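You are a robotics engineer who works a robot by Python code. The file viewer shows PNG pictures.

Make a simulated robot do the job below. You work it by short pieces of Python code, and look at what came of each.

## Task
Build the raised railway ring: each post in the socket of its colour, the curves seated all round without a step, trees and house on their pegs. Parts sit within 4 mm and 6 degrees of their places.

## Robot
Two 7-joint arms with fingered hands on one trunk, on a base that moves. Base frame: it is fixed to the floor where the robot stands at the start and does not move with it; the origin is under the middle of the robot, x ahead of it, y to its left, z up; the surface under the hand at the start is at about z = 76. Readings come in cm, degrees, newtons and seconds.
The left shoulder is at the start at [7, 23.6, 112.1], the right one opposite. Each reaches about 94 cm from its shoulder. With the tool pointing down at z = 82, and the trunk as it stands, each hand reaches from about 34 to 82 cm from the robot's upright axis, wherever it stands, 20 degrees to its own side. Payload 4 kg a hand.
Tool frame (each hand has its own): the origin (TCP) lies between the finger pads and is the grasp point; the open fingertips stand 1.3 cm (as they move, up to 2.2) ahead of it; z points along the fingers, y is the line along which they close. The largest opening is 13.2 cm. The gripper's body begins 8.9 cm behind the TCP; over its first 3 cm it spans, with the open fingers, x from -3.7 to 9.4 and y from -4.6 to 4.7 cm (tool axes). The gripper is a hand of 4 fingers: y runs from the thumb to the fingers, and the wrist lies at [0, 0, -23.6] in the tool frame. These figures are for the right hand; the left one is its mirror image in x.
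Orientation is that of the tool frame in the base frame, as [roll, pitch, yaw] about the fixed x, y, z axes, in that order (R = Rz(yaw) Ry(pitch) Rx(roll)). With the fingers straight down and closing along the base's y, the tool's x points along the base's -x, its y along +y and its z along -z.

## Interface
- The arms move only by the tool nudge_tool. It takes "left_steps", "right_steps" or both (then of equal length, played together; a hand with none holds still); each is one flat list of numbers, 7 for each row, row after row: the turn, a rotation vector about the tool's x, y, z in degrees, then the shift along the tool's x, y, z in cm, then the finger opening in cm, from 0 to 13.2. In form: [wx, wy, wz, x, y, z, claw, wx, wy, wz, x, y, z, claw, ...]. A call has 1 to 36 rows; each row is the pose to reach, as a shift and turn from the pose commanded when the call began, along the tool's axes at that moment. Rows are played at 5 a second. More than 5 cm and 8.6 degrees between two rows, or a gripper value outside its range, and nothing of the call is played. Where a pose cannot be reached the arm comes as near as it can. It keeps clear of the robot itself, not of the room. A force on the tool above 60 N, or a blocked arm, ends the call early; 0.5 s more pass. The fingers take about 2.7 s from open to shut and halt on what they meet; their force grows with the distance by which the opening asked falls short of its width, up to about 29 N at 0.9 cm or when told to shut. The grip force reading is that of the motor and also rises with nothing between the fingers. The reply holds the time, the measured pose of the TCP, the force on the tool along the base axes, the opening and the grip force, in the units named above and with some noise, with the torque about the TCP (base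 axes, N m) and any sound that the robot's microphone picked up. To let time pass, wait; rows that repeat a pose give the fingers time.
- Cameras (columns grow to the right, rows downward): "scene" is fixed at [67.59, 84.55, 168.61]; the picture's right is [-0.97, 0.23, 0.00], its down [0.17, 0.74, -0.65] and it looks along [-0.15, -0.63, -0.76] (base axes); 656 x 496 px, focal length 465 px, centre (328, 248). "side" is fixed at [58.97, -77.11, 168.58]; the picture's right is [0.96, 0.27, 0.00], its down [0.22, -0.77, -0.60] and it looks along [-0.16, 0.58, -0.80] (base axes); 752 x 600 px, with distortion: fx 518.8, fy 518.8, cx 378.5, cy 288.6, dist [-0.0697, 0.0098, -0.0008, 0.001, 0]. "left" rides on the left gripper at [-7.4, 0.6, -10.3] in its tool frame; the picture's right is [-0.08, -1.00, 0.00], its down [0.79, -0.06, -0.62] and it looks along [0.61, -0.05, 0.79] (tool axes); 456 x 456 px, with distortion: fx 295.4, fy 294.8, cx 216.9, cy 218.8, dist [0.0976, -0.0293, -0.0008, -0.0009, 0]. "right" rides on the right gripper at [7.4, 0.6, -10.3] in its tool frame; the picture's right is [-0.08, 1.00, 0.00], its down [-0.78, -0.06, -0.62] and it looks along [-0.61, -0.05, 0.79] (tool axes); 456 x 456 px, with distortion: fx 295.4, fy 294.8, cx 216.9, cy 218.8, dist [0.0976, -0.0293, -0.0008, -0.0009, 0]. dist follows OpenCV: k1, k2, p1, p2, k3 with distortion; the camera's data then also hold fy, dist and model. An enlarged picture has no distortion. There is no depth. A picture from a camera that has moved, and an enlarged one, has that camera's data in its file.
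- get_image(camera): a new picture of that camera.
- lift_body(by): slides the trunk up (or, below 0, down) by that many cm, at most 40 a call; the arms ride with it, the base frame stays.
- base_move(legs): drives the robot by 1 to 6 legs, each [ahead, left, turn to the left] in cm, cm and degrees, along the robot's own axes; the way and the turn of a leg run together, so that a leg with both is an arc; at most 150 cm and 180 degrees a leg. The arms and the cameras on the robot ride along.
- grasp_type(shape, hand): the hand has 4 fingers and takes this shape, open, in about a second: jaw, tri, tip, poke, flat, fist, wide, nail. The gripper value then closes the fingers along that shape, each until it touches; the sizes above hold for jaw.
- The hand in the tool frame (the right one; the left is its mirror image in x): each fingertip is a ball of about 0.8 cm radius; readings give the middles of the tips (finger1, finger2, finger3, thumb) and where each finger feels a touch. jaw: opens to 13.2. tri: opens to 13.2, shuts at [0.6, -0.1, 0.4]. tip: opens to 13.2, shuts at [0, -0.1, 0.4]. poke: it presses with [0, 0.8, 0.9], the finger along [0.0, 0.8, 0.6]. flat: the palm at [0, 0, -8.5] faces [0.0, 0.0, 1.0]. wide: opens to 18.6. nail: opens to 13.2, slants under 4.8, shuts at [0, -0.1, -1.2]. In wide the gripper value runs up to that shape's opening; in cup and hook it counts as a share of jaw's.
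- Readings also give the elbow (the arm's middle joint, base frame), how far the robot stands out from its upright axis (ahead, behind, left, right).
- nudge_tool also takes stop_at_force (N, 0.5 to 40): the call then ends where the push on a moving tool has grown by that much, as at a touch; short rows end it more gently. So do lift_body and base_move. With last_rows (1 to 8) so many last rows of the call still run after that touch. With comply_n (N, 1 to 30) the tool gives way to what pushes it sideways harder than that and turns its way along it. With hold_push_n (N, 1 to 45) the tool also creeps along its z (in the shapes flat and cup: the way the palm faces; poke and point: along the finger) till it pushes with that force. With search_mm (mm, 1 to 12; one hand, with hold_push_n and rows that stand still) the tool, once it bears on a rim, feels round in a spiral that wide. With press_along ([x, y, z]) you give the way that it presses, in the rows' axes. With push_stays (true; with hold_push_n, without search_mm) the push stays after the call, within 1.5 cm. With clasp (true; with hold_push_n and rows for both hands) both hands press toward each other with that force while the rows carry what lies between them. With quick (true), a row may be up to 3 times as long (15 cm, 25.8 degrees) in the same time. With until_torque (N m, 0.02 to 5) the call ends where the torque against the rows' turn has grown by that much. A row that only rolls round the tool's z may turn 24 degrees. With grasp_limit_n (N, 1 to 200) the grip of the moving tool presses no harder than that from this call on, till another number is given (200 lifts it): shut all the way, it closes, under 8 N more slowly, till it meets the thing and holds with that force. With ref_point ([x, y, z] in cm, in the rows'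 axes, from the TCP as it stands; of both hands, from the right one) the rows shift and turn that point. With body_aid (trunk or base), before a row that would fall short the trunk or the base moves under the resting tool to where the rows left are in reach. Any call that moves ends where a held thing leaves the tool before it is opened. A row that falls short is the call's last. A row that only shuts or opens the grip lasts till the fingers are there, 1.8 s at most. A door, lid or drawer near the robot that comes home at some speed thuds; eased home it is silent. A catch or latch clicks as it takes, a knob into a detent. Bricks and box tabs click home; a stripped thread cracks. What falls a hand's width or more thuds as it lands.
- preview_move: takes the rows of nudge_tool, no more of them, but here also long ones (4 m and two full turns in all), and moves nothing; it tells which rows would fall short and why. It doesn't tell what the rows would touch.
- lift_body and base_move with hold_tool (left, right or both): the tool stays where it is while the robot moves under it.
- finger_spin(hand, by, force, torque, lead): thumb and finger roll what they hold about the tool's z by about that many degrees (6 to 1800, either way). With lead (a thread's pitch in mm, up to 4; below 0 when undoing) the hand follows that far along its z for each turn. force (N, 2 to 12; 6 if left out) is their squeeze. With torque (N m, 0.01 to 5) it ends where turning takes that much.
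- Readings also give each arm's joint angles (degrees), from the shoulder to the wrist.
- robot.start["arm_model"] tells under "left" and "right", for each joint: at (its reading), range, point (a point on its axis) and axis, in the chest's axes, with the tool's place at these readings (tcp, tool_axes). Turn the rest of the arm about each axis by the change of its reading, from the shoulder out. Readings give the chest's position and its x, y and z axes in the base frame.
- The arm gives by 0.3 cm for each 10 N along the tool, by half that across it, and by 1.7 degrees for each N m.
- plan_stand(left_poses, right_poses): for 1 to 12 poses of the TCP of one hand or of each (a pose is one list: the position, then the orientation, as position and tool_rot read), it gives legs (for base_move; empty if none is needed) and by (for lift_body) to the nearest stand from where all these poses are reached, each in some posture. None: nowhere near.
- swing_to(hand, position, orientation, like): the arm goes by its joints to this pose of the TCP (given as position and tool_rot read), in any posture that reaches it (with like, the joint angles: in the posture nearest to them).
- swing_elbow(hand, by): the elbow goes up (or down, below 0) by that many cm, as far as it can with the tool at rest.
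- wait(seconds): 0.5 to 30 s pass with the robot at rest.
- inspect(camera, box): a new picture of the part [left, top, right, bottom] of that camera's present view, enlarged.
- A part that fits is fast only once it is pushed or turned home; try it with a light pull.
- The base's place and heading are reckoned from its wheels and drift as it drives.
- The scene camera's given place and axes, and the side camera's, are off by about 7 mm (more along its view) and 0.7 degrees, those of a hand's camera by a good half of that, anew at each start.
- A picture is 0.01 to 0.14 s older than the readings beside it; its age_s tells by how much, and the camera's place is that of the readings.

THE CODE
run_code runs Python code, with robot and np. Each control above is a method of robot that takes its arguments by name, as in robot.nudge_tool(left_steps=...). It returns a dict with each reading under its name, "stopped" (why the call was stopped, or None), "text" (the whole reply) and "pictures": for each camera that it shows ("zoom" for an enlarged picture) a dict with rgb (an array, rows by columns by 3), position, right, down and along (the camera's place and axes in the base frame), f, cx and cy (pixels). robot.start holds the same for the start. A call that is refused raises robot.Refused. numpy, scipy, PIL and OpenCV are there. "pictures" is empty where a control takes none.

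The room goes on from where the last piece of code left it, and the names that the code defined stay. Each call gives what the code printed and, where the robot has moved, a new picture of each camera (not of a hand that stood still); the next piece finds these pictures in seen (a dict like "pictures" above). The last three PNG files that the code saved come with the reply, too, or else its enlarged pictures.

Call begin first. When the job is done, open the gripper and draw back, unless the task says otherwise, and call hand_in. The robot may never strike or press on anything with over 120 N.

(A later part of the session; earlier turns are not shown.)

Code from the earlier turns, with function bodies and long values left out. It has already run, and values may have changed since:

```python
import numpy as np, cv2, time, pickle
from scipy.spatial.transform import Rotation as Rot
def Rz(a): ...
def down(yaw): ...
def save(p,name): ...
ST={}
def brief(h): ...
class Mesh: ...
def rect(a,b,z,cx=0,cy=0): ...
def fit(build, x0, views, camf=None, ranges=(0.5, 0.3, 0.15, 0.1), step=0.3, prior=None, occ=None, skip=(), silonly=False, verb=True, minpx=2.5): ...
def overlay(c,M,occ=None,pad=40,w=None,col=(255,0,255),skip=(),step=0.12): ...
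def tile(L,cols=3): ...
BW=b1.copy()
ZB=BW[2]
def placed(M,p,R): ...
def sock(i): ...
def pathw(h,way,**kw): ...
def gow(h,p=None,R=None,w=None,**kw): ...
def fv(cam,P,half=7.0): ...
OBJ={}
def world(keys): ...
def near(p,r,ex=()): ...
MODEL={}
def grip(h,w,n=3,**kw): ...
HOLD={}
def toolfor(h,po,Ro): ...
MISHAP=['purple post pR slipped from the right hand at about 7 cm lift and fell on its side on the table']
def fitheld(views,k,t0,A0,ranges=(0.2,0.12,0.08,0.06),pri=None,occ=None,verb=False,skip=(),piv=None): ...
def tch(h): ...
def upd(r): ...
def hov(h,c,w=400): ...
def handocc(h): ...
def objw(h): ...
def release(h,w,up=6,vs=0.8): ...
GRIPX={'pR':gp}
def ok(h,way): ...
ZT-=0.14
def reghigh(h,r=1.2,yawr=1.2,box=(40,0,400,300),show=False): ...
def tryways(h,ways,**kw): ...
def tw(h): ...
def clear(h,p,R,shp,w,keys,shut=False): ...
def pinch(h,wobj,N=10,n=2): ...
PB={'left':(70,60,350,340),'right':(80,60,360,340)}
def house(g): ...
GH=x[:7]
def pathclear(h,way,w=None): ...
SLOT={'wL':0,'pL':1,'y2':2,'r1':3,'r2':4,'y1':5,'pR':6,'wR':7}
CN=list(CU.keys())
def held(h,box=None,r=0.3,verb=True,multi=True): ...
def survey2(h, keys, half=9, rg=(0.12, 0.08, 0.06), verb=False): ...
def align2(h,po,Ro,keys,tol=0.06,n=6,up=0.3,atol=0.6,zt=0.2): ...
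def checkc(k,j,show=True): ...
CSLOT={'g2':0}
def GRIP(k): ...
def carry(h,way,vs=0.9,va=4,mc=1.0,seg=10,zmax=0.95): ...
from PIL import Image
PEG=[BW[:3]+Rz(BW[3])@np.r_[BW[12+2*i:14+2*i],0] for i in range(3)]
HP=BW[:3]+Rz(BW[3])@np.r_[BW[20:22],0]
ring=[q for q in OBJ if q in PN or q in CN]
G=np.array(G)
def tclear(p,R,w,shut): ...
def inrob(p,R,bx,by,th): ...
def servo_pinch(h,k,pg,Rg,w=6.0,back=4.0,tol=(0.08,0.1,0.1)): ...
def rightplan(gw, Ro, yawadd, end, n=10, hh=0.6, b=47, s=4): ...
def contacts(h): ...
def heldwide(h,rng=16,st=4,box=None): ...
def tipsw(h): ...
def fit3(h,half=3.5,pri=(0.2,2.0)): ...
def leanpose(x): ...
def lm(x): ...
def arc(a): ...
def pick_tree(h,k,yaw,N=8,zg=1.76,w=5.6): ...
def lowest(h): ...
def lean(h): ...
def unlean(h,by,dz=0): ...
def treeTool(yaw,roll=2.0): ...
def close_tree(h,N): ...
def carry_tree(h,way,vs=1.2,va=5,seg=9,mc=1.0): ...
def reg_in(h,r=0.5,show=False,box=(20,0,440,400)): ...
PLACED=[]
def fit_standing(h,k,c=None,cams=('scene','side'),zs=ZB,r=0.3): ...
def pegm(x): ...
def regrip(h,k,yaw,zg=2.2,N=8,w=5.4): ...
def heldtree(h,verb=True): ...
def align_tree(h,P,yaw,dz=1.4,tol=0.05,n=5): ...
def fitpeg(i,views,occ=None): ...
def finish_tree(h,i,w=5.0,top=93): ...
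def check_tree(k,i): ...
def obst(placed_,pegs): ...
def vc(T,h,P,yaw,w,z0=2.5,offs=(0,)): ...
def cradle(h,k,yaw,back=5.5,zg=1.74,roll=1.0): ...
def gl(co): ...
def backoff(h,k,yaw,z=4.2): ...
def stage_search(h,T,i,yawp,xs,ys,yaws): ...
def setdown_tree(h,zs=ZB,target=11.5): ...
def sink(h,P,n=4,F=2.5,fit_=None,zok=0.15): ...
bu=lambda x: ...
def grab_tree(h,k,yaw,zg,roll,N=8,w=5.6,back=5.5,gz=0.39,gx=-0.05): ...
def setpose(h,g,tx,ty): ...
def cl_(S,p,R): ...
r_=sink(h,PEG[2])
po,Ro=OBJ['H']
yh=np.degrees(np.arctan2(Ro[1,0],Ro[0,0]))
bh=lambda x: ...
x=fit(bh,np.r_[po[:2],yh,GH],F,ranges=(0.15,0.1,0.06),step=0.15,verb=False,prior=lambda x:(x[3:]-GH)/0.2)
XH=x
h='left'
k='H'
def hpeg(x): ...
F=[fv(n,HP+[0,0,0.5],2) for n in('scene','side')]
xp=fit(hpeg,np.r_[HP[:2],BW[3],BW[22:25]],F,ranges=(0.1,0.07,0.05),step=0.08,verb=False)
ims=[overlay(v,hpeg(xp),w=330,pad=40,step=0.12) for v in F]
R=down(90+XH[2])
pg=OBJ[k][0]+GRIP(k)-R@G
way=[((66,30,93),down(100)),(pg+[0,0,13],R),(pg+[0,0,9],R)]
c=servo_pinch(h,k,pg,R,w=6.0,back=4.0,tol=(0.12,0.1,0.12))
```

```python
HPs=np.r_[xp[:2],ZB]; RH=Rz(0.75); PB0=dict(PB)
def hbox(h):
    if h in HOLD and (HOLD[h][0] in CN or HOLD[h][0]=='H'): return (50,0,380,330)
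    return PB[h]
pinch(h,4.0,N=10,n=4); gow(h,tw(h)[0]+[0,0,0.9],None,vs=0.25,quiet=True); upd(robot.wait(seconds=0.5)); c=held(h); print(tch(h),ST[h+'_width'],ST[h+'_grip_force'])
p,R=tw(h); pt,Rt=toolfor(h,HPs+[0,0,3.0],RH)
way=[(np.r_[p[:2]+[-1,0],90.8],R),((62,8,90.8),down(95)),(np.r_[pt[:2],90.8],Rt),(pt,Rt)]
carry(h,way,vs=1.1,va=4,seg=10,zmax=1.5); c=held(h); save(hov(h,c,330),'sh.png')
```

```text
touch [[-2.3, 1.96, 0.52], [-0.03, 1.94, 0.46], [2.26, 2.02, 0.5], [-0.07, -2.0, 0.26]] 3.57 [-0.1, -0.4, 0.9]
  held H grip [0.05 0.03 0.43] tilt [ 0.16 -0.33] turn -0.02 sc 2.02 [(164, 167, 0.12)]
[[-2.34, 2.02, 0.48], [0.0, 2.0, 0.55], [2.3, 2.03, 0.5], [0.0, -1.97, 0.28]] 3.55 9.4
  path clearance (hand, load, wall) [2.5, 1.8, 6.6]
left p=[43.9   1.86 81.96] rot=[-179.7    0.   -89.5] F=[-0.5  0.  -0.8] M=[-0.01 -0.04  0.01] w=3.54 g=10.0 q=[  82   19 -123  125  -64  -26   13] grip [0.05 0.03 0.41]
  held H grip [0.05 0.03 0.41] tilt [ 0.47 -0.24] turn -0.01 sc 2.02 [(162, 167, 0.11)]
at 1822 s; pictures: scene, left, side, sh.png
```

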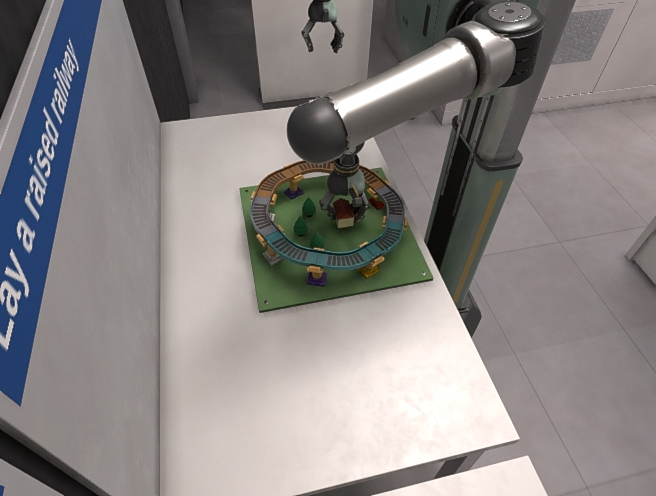

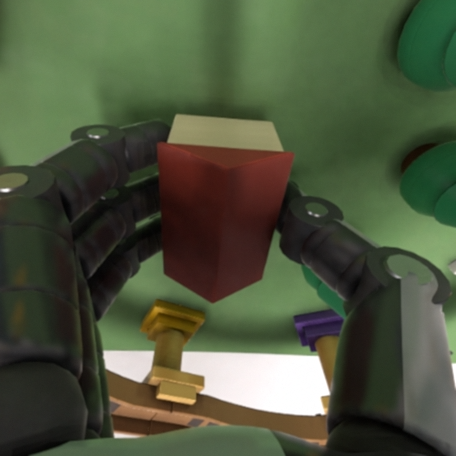

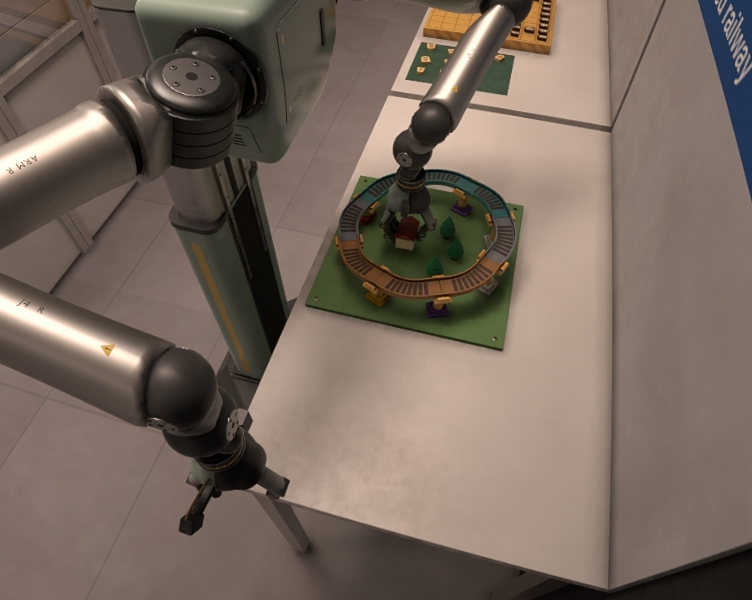

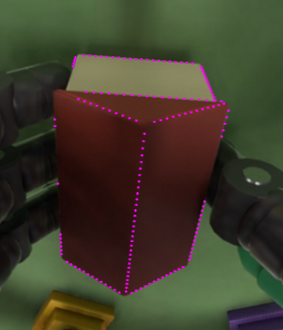

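```python
reg_in(h); keys=['board']+near(HPs,24,[k])
def fixedfit(h,k):
    po,Ro=objw(h); F=[fv(n,po+[0,0,2],4) for n in('scene','side')]; oc=handocc(h)
    p1,R1,x=fitheld(F,k,po,Ro,ranges=(0.15,0.1,0.06),pri=lambda x:np.r_[x[:3]/0.3,x[3:]/1.0],occ=[oc,oc],piv=po)
    print('  fixed cameras: off',p1-HPs,np.degrees(Rot.from_matrix(R1@RH.T).as_rotvec()),fit.info); fixedfit.ims=[overlay(v,placed(MODEL[k],p1,R1),occ=oc,w=350,pad=40,step=0.2) for v in F]; return p1,R1
survey2(h,keys,half=6,verb=True)
align2(h,HPs+[0,0,1.4],RH,keys,tol=0.04,up=0.25); fixedfit(h,k); save(tile(fixedfit.ims),'sh.png')
```

```text
register left d= [ 0.12 -0.18 -0.02  0.1 ] ztot 0.11 score 1.81 [(632, 722, 0.28)]
  survey2 [-0.03  0.04  0.01  0.   -0.    0.    0.22  0.06 -0.03] [(377, 383, 0.4), (2184, 2188, 0.2), (2416, 2431, 0.2)]
  align 0 [-0.08 -0.08 -0.05] [-0.13 -0.29 -0.24] [(235, 241, 0.24), (2258, 2261, 0.2), (2427, 2446, 0.19)]
  align 1 [ 0.03 -0.08 -0.08] [-0.01  0.1   0.34] [(237, 244, 0.22), (2247, 2256, 0.2), (2429, 2447, 0.19)]
  align 2 [ 0.04  0.01 -0.03] [ 0.23  0.76 -0.1 ] [(241, 247, 0.22), (2230, 2233, 0.2), (2427, 2444, 0.19)]
  align 3 [-0.   -0.08  0.11] [ 0.02  0.32 -0.23] [(256, 261, 0.25), (2211, 2214, 0.2), (2432, 2448, 0.19)]
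  align 4 [ 0.05 -0.02  0.  ] [-0.12 -0.08 -0.03] [(260, 261, 0.24), (2247, 2251, 0.2), (2428, 2445, 0.19)]
  align 5 [-0.05 -0.02 -0.02] [-0.03 -0.24 -0.11] [(256, 257, 0.22), (2216, 2218, 0.2), (2426, 2446, 0.19)]
  fixed cameras: off [-0.05 -0.03  1.37] [-0.09 -0.35 -0.12] [(160, 164, 0.1), (182, 182, 0.12)]
at 1835 s; pictures: scene, left, side, sh.png
```

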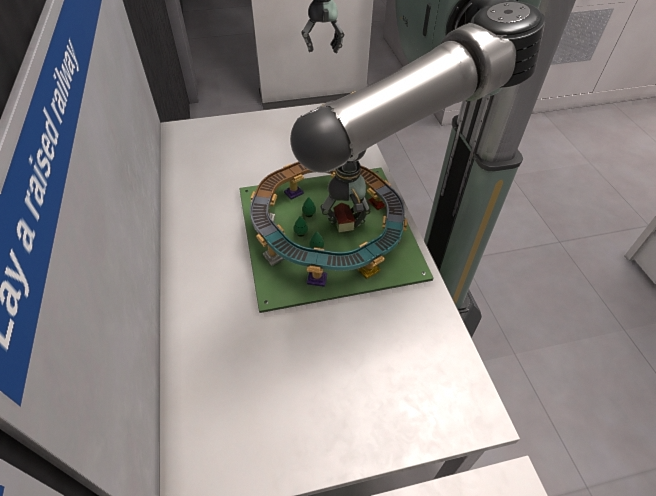

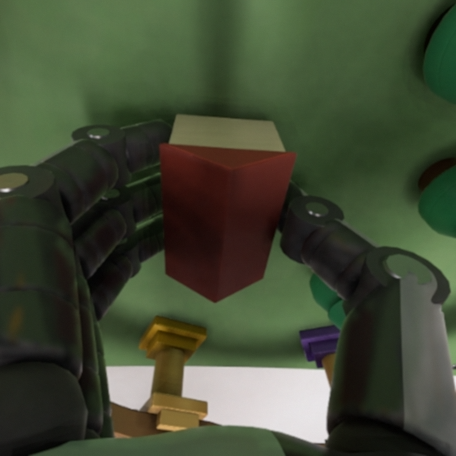

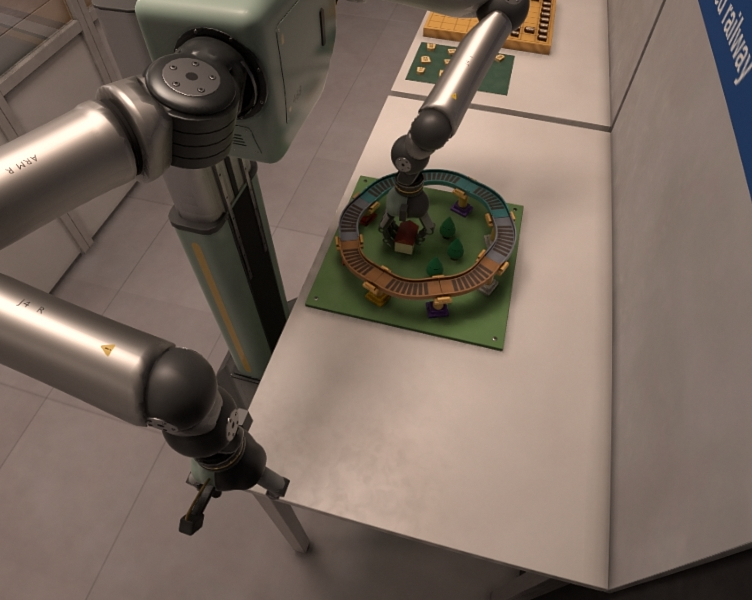

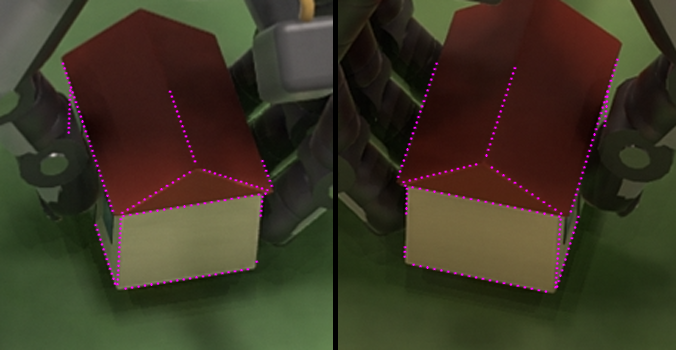

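```python
p,R=tw(h); gow(h,p+[0.03,0.02,-1.37-0.25],None,vs=0.11,stop_at_force=2.5,soft=True,quiet=True); upd(robot.wait(seconds=0.5)); print(ST[h+'_mean force'],ST[h+'_moment'])
survey2(h,keys,half=6); fixedfit(h,k); save(tile(fixedfit.ims),'sh.png')
```

```text
! ['stopped in row 15 (left hand): touch']
[-0.22, -0.84, 0.23] [-0.01, -0.01, 0.05]
  fixed cameras: off [-0.04  0.04  0.07] [-0.03 -0.32 -0.24] [(157, 162, 0.08), (176, 184, 0.09)]
at 1839 s; pictures: scene, left, side, sh.png
```

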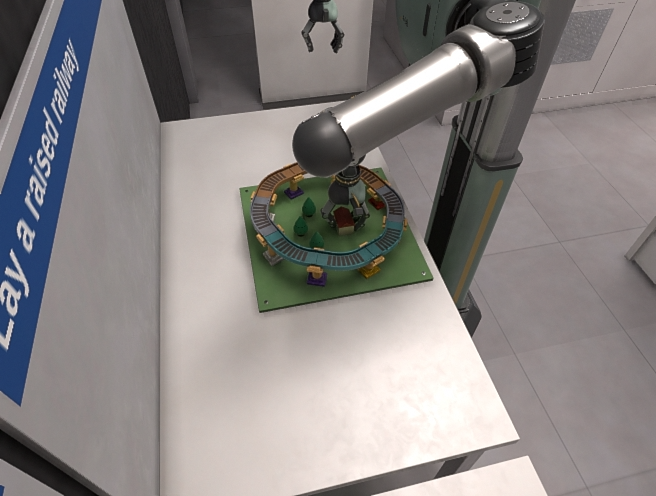

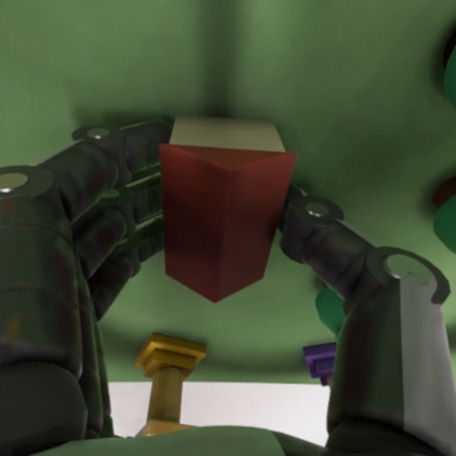

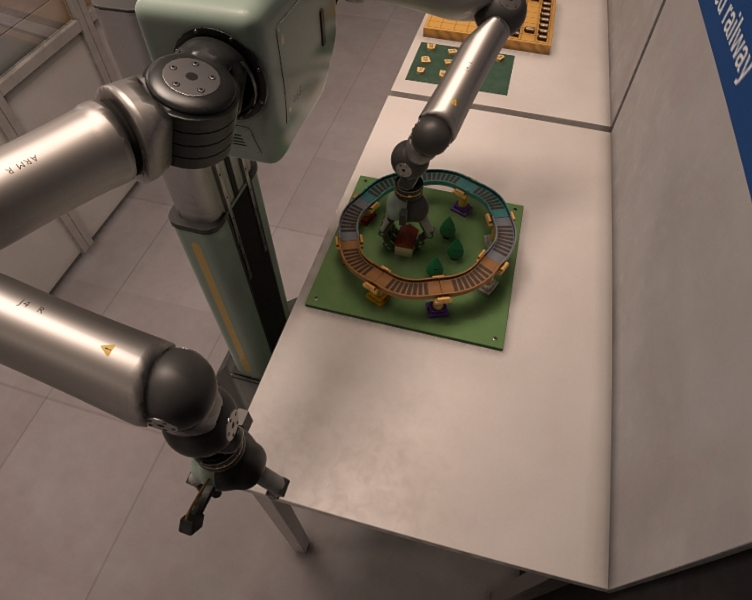

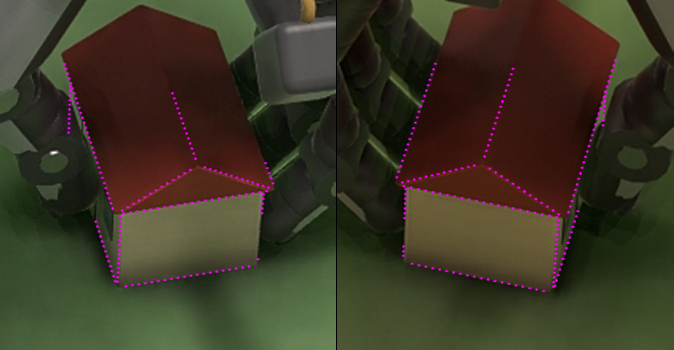

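```python
gow(h,tw(h)[0]-[0,0,0.35],None,vs=0.1,stop_at_force=4,soft=True,quiet=True); upd(robot.wait(seconds=0.5)); print(ST[h+'_mean force'])
p,R=tw(h); print(clear(h,p,R,'jaw',6.0,ring+PLACED),[clear(h,p+[0,0,dz],R,'jaw',6.0,ring+PLACED)[0] for dz in(2,4,6,8)])
ok(h,[(np.r_[p[:2],91],R)]); release(h,6.0,up=91-p[2]); PLACED.append('H')
tryways(h,[[((46,22,91.5),down(95)),((44,44,93),down(100)),((36,54,95),down(95))],[((50,22,91),down(95)),((48,44,92),down(100))]],quiet=True)
print(brief(h)); Image.new('RGB',(8,8)).save('z.png')
```

```text
! ['stopped in row 3 (left hand): touch']
[0.03, -1.33, -0.3]
(2.3, 1.88, 40.5) [2.63, 3.23, 4.02, 5.35]
left p=[36.15 53.97 94.99] rot=[179.8   0.  -85. ] F=[-0.7 -0.2  0.6] M=[ 0.02 -0.05 -0.03] w=5.91 g=0.1 q=[ 70 116 -90 113 -70   1 -88]
at 1851 s; pictures: scene, left, side, z.png
```

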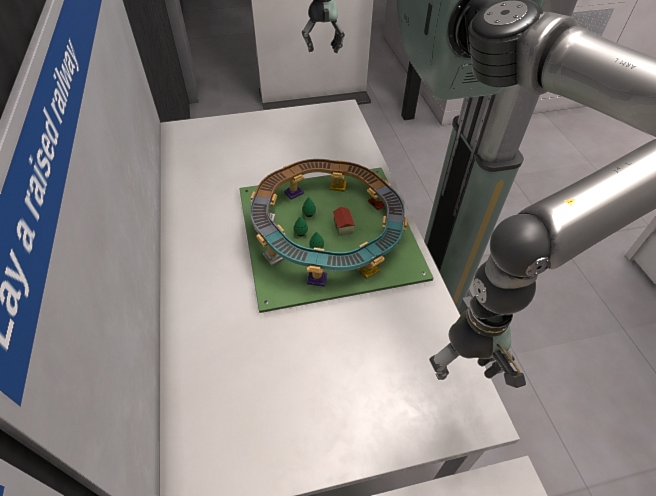

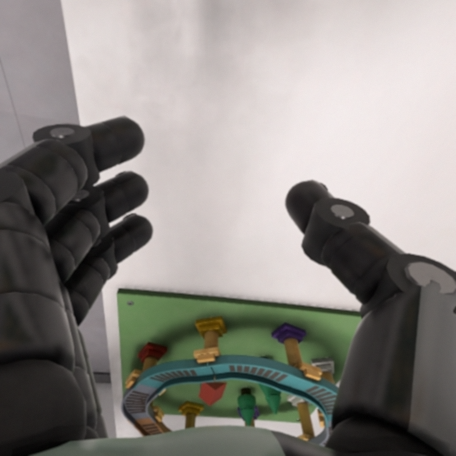

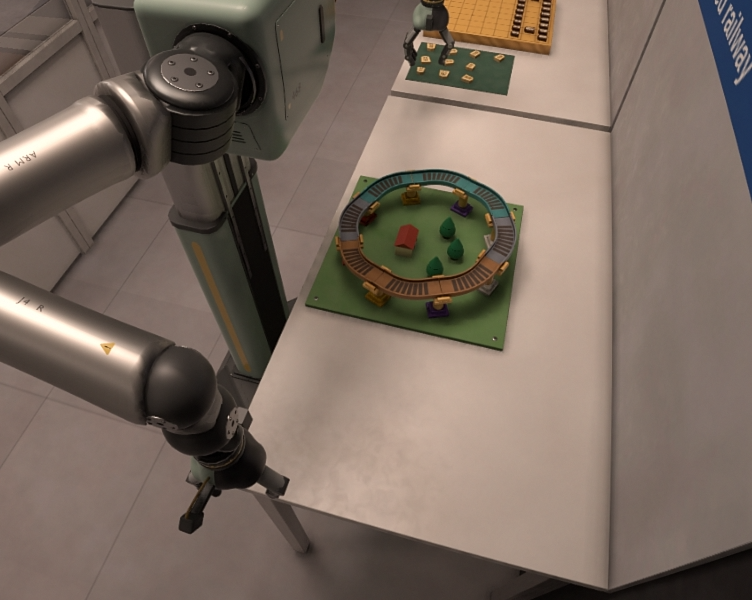

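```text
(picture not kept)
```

```python
upd(robot.wait(seconds=3))
for q,j in sorted(CSLOT.items(),key=lambda a:a[1]): checkc(q,j,show=False)
for q,i in SLOT.items():
    sp,Rs=sock(i); po,Ro=OBJ[q]; F=[fv(n,sp+[0,0,3],5) for n in('scene','side')]; oc=world(['board']+[z for z in near(sp,22,[q])])
    p1,R1,x=fitheld(F,q,po,Ro,ranges=(0.15,0.1,0.07),pri=lambda x:np.r_[x[:3]/0.5,x[3:]/3],occ=[oc,oc],piv=po)
    print('  post',q,'off',p1-sp,'lean %.1f'%np.degrees(np.arccos(R1[2,2])),'turn %.1f'%((np.degrees(np.arctan2((Rs.T@R1)[1,0],(Rs.T@R1)[0,0]))+90)%180-90),fit.info)
check_tree('T1',2); check_tree('T2',0); check_tree('T3',1)
F=[fv(n,HPs+[0,0,2],4) for n in('scene','side')]; p1,R1,x=fitheld(F,'H',HPs,RH,ranges=(0.15,0.1,0.06),pri=lambda x:np.r_[x[:3]/0.5,x[3:]/3],piv=HPs); print('  house off',x,fit.info)
def big(cam,box,name):
    w=(box[2]-box[0])//2; hh=(box[3]-box[1])//2; T_=[[robot.inspect(camera=cam,box=[box[0]+i*w,box[1]+j*hh,box[0]+(i+1)*w,box[1]+(j+1)*hh])['pictures']['zoom']['rgb'] for i in range(2)] for j in range(2)]
    Image.fromarray(np.concatenate([np.concatenate(r_,1) for r_ in T_],0)).save(name)
robot.get_image(camera='scene'); robot.get_image(camera='side')
big('scene',(232,150,432,302),'a.png'); big('side',(316,158,536,334),'b.png'); Image.new('RGB',(8,8)).save('sh.png')
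```

```text
placed g2 slot 0 ends (radial,along,z) [[0.02, 0.01, 0.06], [0.05, -0.01, 0.01]] rot [-0.2 -0.3 -0.1] [(745, 745, 0.19), (738, 746, 0.21)]
  placed t3 slot 1 ends (radial,along,z) [[0.04, 0.02, 0.03], [0.01, -0.0, 0.05]] rot [0.12 0.02 0.14] [(718, 719, 0.14), (702, 702, 0.15)]
  placed t1 slot 2 ends (radial,along,z) [[0.07, -0.09, 0.05], [-0.01, -0.11, 0.07]] rot [ 0.1   0.14 -0.04] [(706, 706, 0.14), (702, 702, 0.16)]
  placed t2 slot 3 ends (radial,along,z) [[-0.04, -0.08, 0.06], [-0.1, -0.02, 0.06]] rot [0.01 0.23 0.04] [(749, 749, 0.14), (695, 695, 0.15)]
  placed g1 slot 4 ends (radial,along,z) [[-0.05, -0.08, 0.06], [-0.11, -0.01, 0.05]] rot [-0.05  0.01  0.07] [(721, 721, 0.19), (739, 739, 0.15)]
  placed b2 slot 5 ends (radial,along,z) [[-0.01, -0.03, 0.06], [0.03, -0.03, 0.04]] rot [-0.07  0.04 -0.26] [(687, 689, 0.21), (739, 739, 0.11)]
  placed b1 slot 6 ends (radial,along,z) [[-0.09, -0.09, 0.04], [-0.12, -0.01, 0.04]] rot [ 0.02 -0.09 -0.05] [(707, 707, 0.2), (717, 718, 0.15)]
  placed b3 slot 7 ends (radial,along,z) [[-0.13, 0.05, 0.05], [-0.04, 0.11, 0.07]] rot [ 0.1  -0.18 -0.1 ] [(703, 703, 0.13), (744, 757, 0.14)]
Traceback (most recent call last):
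  File "code187", line 7, in <module>
    print('  post',q,'off',p1-sp,'lean %.1f'%np.degrees(np.arccos(R1[2,2])),'turn %.1f'%((np.degrees(np.arctan2((Rs.T@R1)[1,0],(Rs.T@R1)[0,0]))+90)%180-90),fit.info)
                                                                                                                 ~~~~^~~
ValueError: matmul: Input operand 0 does not have enough dimensions (has 0, gufunc core with signature (n?,k),(k,m?)->(n?,m?) requires 1)
at 1854 s; pictures: scene, side, 3404_zoom.png, 3405_zoom.png, 3406_zoom.png
```

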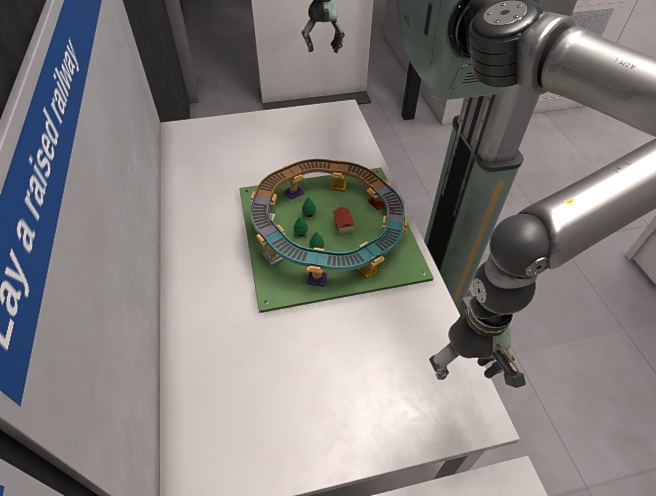

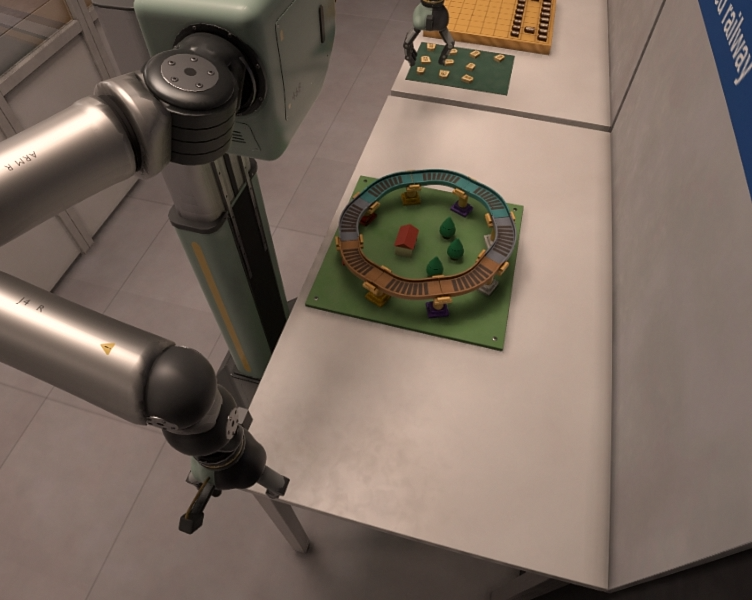

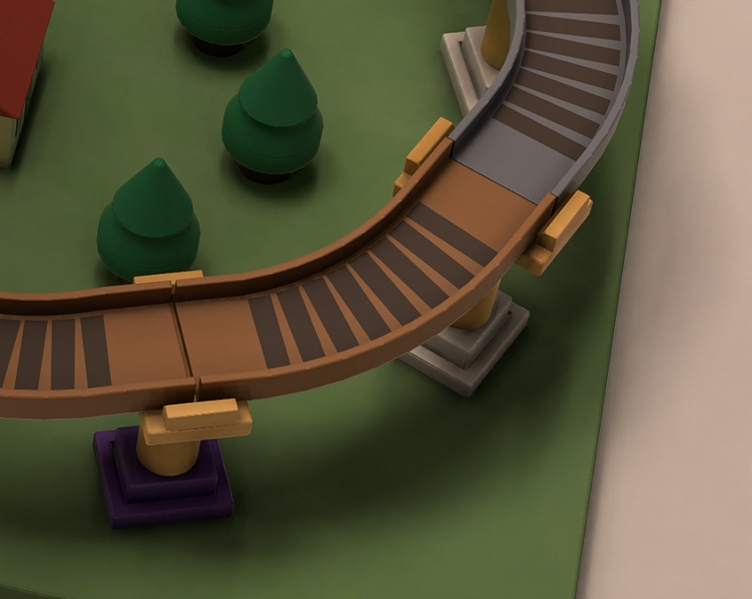

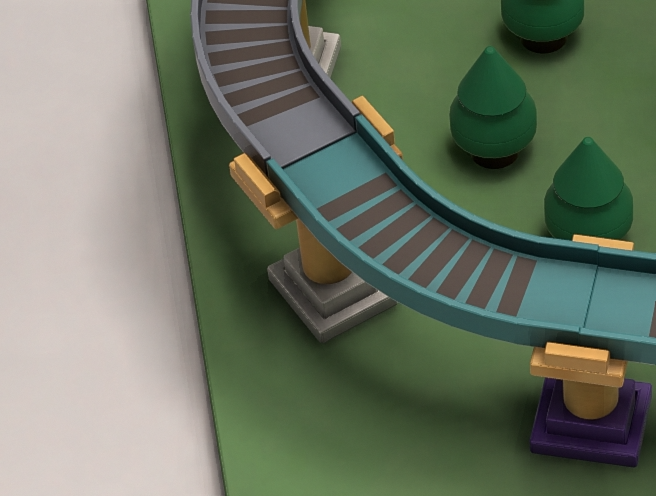

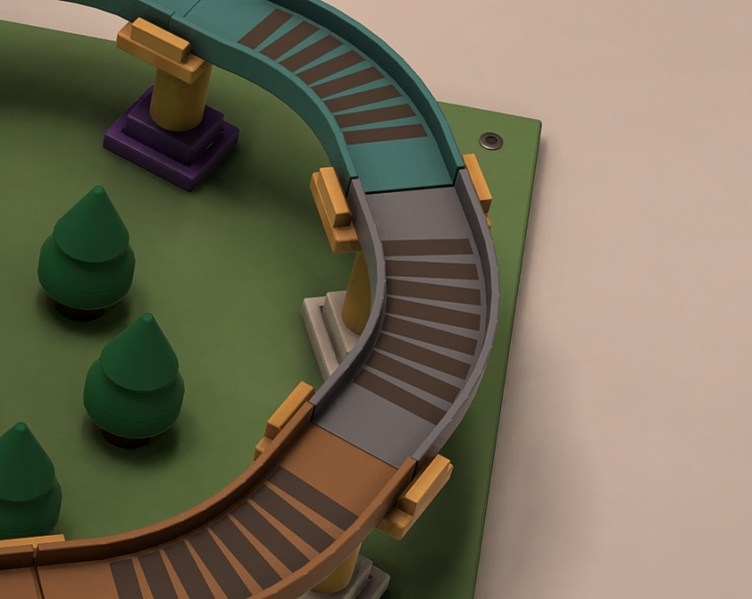

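```python
for q,i in SLOT.items():
    sp,an=sock(i); Rs=Rz(an); po,Ro=OBJ[q]; F=[fv(n,sp+[0,0,3],5) for n in('scene','side')]; oc=world(['board']+[z for z in near(sp,22,[q])])
    p1,R1,x=fitheld(F,q,po,Ro,ranges=(0.15,0.1,0.07),pri=lambda x:np.r_[x[:3]/0.5,x[3:]/3],occ=[oc,oc],piv=po)
    print('  post',q,'off',p1-sp,'lean %.1f'%np.degrees(np.arccos(R1[2,2])),'turn %.1f'%((np.degrees(np.arctan2((Rs.T@R1)[1,0],(Rs.T@R1)[0,0]))+45)%90-45),fit.info)
check_tree('T1',2); check_tree('T2',0); check_tree('T3',1)
F=[fv(n,HPs+[0,0,2],4) for n in('scene','side')]; p1,R1,x=fitheld(F,'H',HPs,RH,ranges=(0.15,0.1,0.06),pri=lambda x:np.r_[x[:3]/0.5,x[3:]/3],piv=HPs); print('  house off',x,fit.info)
def big(cam,box,name):
    w=(box[2]-box[0])//2; hh=(box[3]-box[1])//2; T_=[[robot.inspect(camera=cam,box=[box[0]+i*w,box[1]+j*hh,box[0]+(i+1)*w,box[1]+(j+1)*hh])['pictures']['zoom']['rgb'] for i in range(2)] for j in range(2)]
    Image.fromarray(np.concatenate([np.concatenate(r_,1) for r_ in T_],0)).save(name)
big('scene',(232,150,432,302),'a.png'); big('side',(316,158,536,334),'b.png'); print(brief('left'),brief('right'),MISHAP)
```

```text
post wL off [ 0.03 -0.02 -0.02] lean 0.1 turn 0.1 [(216, 217, 0.22), (194, 195, 0.23)]
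  post pL off [0.02 0.04 0.01] lean 0.1 turn -0.2 [(210, 210, 0.19), (228, 229, 0.19)]
  post y2 off [0.03 0.03 0.01] lean 0.2 turn -0.1 [(187, 187, 0.2), (204, 204, 0.22)]
  post r1 off [-0.    0.    0.02] lean 0.2 turn 0.2 [(158, 158, 0.16), (176, 176, 0.18)]
  post r2 off [-0.    0.01  0.  ] lean 0.1 turn -0.0 [(177, 177, 0.17), (145, 145, 0.12)]
  post y1 off [0.   0.02 0.01] lean 0.4 turn 0.1 [(207, 207, 0.24), (185, 186, 0.14)]
  post pR off [0.02 0.04 0.03] lean 0.2 turn -0.2 [(215, 216, 0.16), (214, 218, 0.12)]
  post wR off [-0.02  0.08  0.03] lean 0.3 turn -0.1 [(186, 186, 0.21), (206, 207, 0.15)]
  tree T1 off [-0.04  0.04 -0.03] lean 0.2 [(123, 123, 0.13), (103, 104, 0.12)]
  tree T2 off [ 0.01  0.05 -0.02] lean 0.1 [(100, 100, 0.12), (121, 121, 0.13)]
  tree T3 off [-0.    0.04 -0.03] lean 0.1 [(121, 121, 0.13), (122, 122, 0.11)]
  house off [-0.06  0.03  0.03 -0.06  0.93  0.14] [(256, 257, 0.2), (251, 251, 0.16)]
left p=[36.16 53.96 94.99] rot=[179.8   0.  -85. ] F=[-0.5 -0.3  0.7] M=[-0.03  0.01  0.02] w=5.91 g=0.1 q=[ 70 116 -90 113 -70   1 -88] right p=[ 35.7  -62.06  95.05] rot=[-180.     0.2  -90.4] F=[0.5 0.  0. ] M=[-0.01 -0.02  0.03] w=6.12 g=0.0 q=[ 71 117 -91 124 -70  -2 -83] ['purple post pR slipped from the right hand at about 7 cm lift and fell on its side on the table', 'yellow post y1 slipped from the left hand at about 10 cm lift, landed on the grey curve g1 and shifted it', 'Tree T3 slipped out of the left hand about 13 cm above the table on the carry, thudded and rolled onto its side on the table.', 'T3 tipped against the thumb when set down from a cradle hold; thumb touched table 5 N.']
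at 1854 s; pictures: a.png, b.png
```

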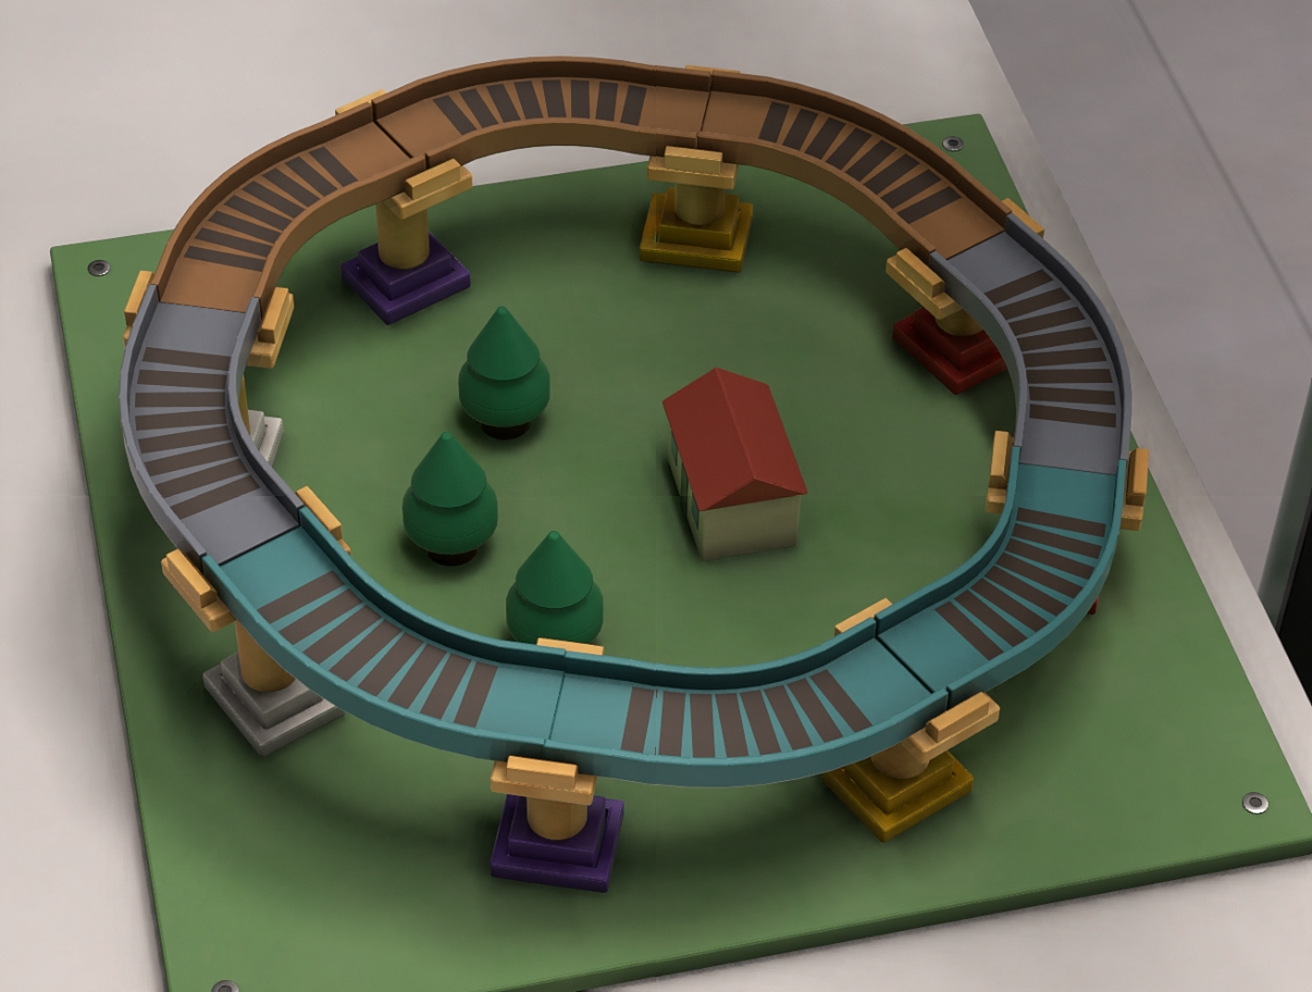

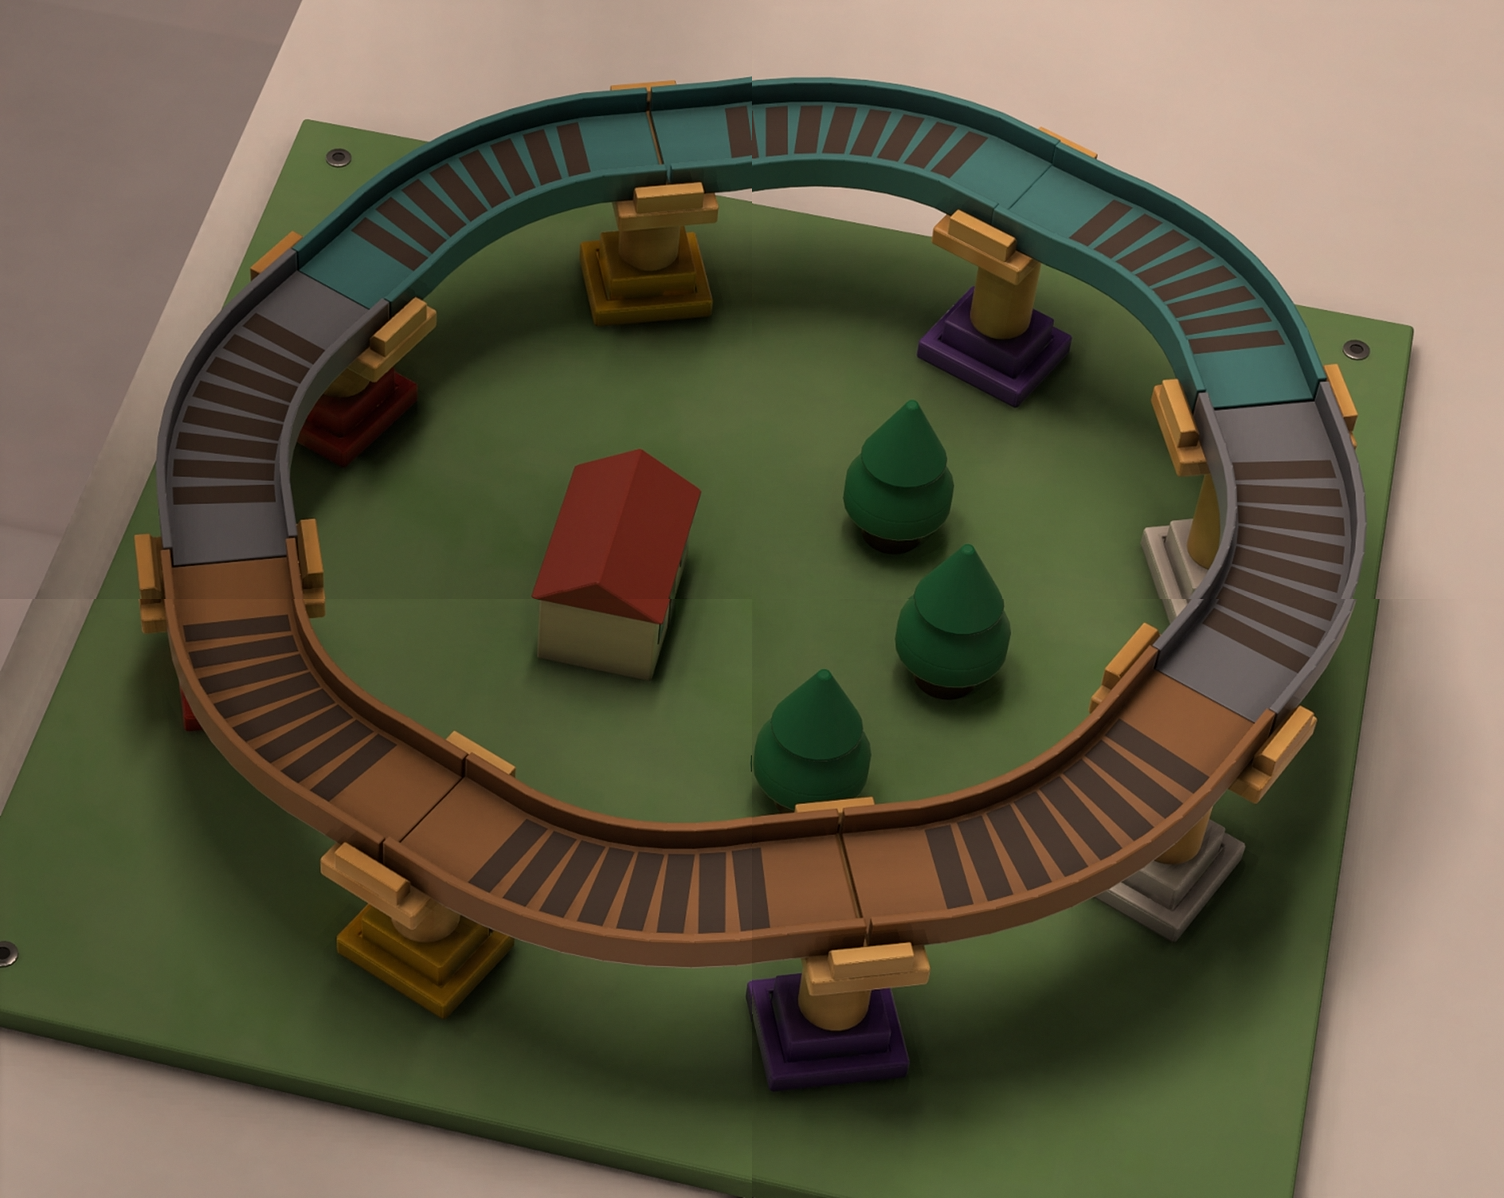

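Request:
hand_in()

```text
Handed in.
```

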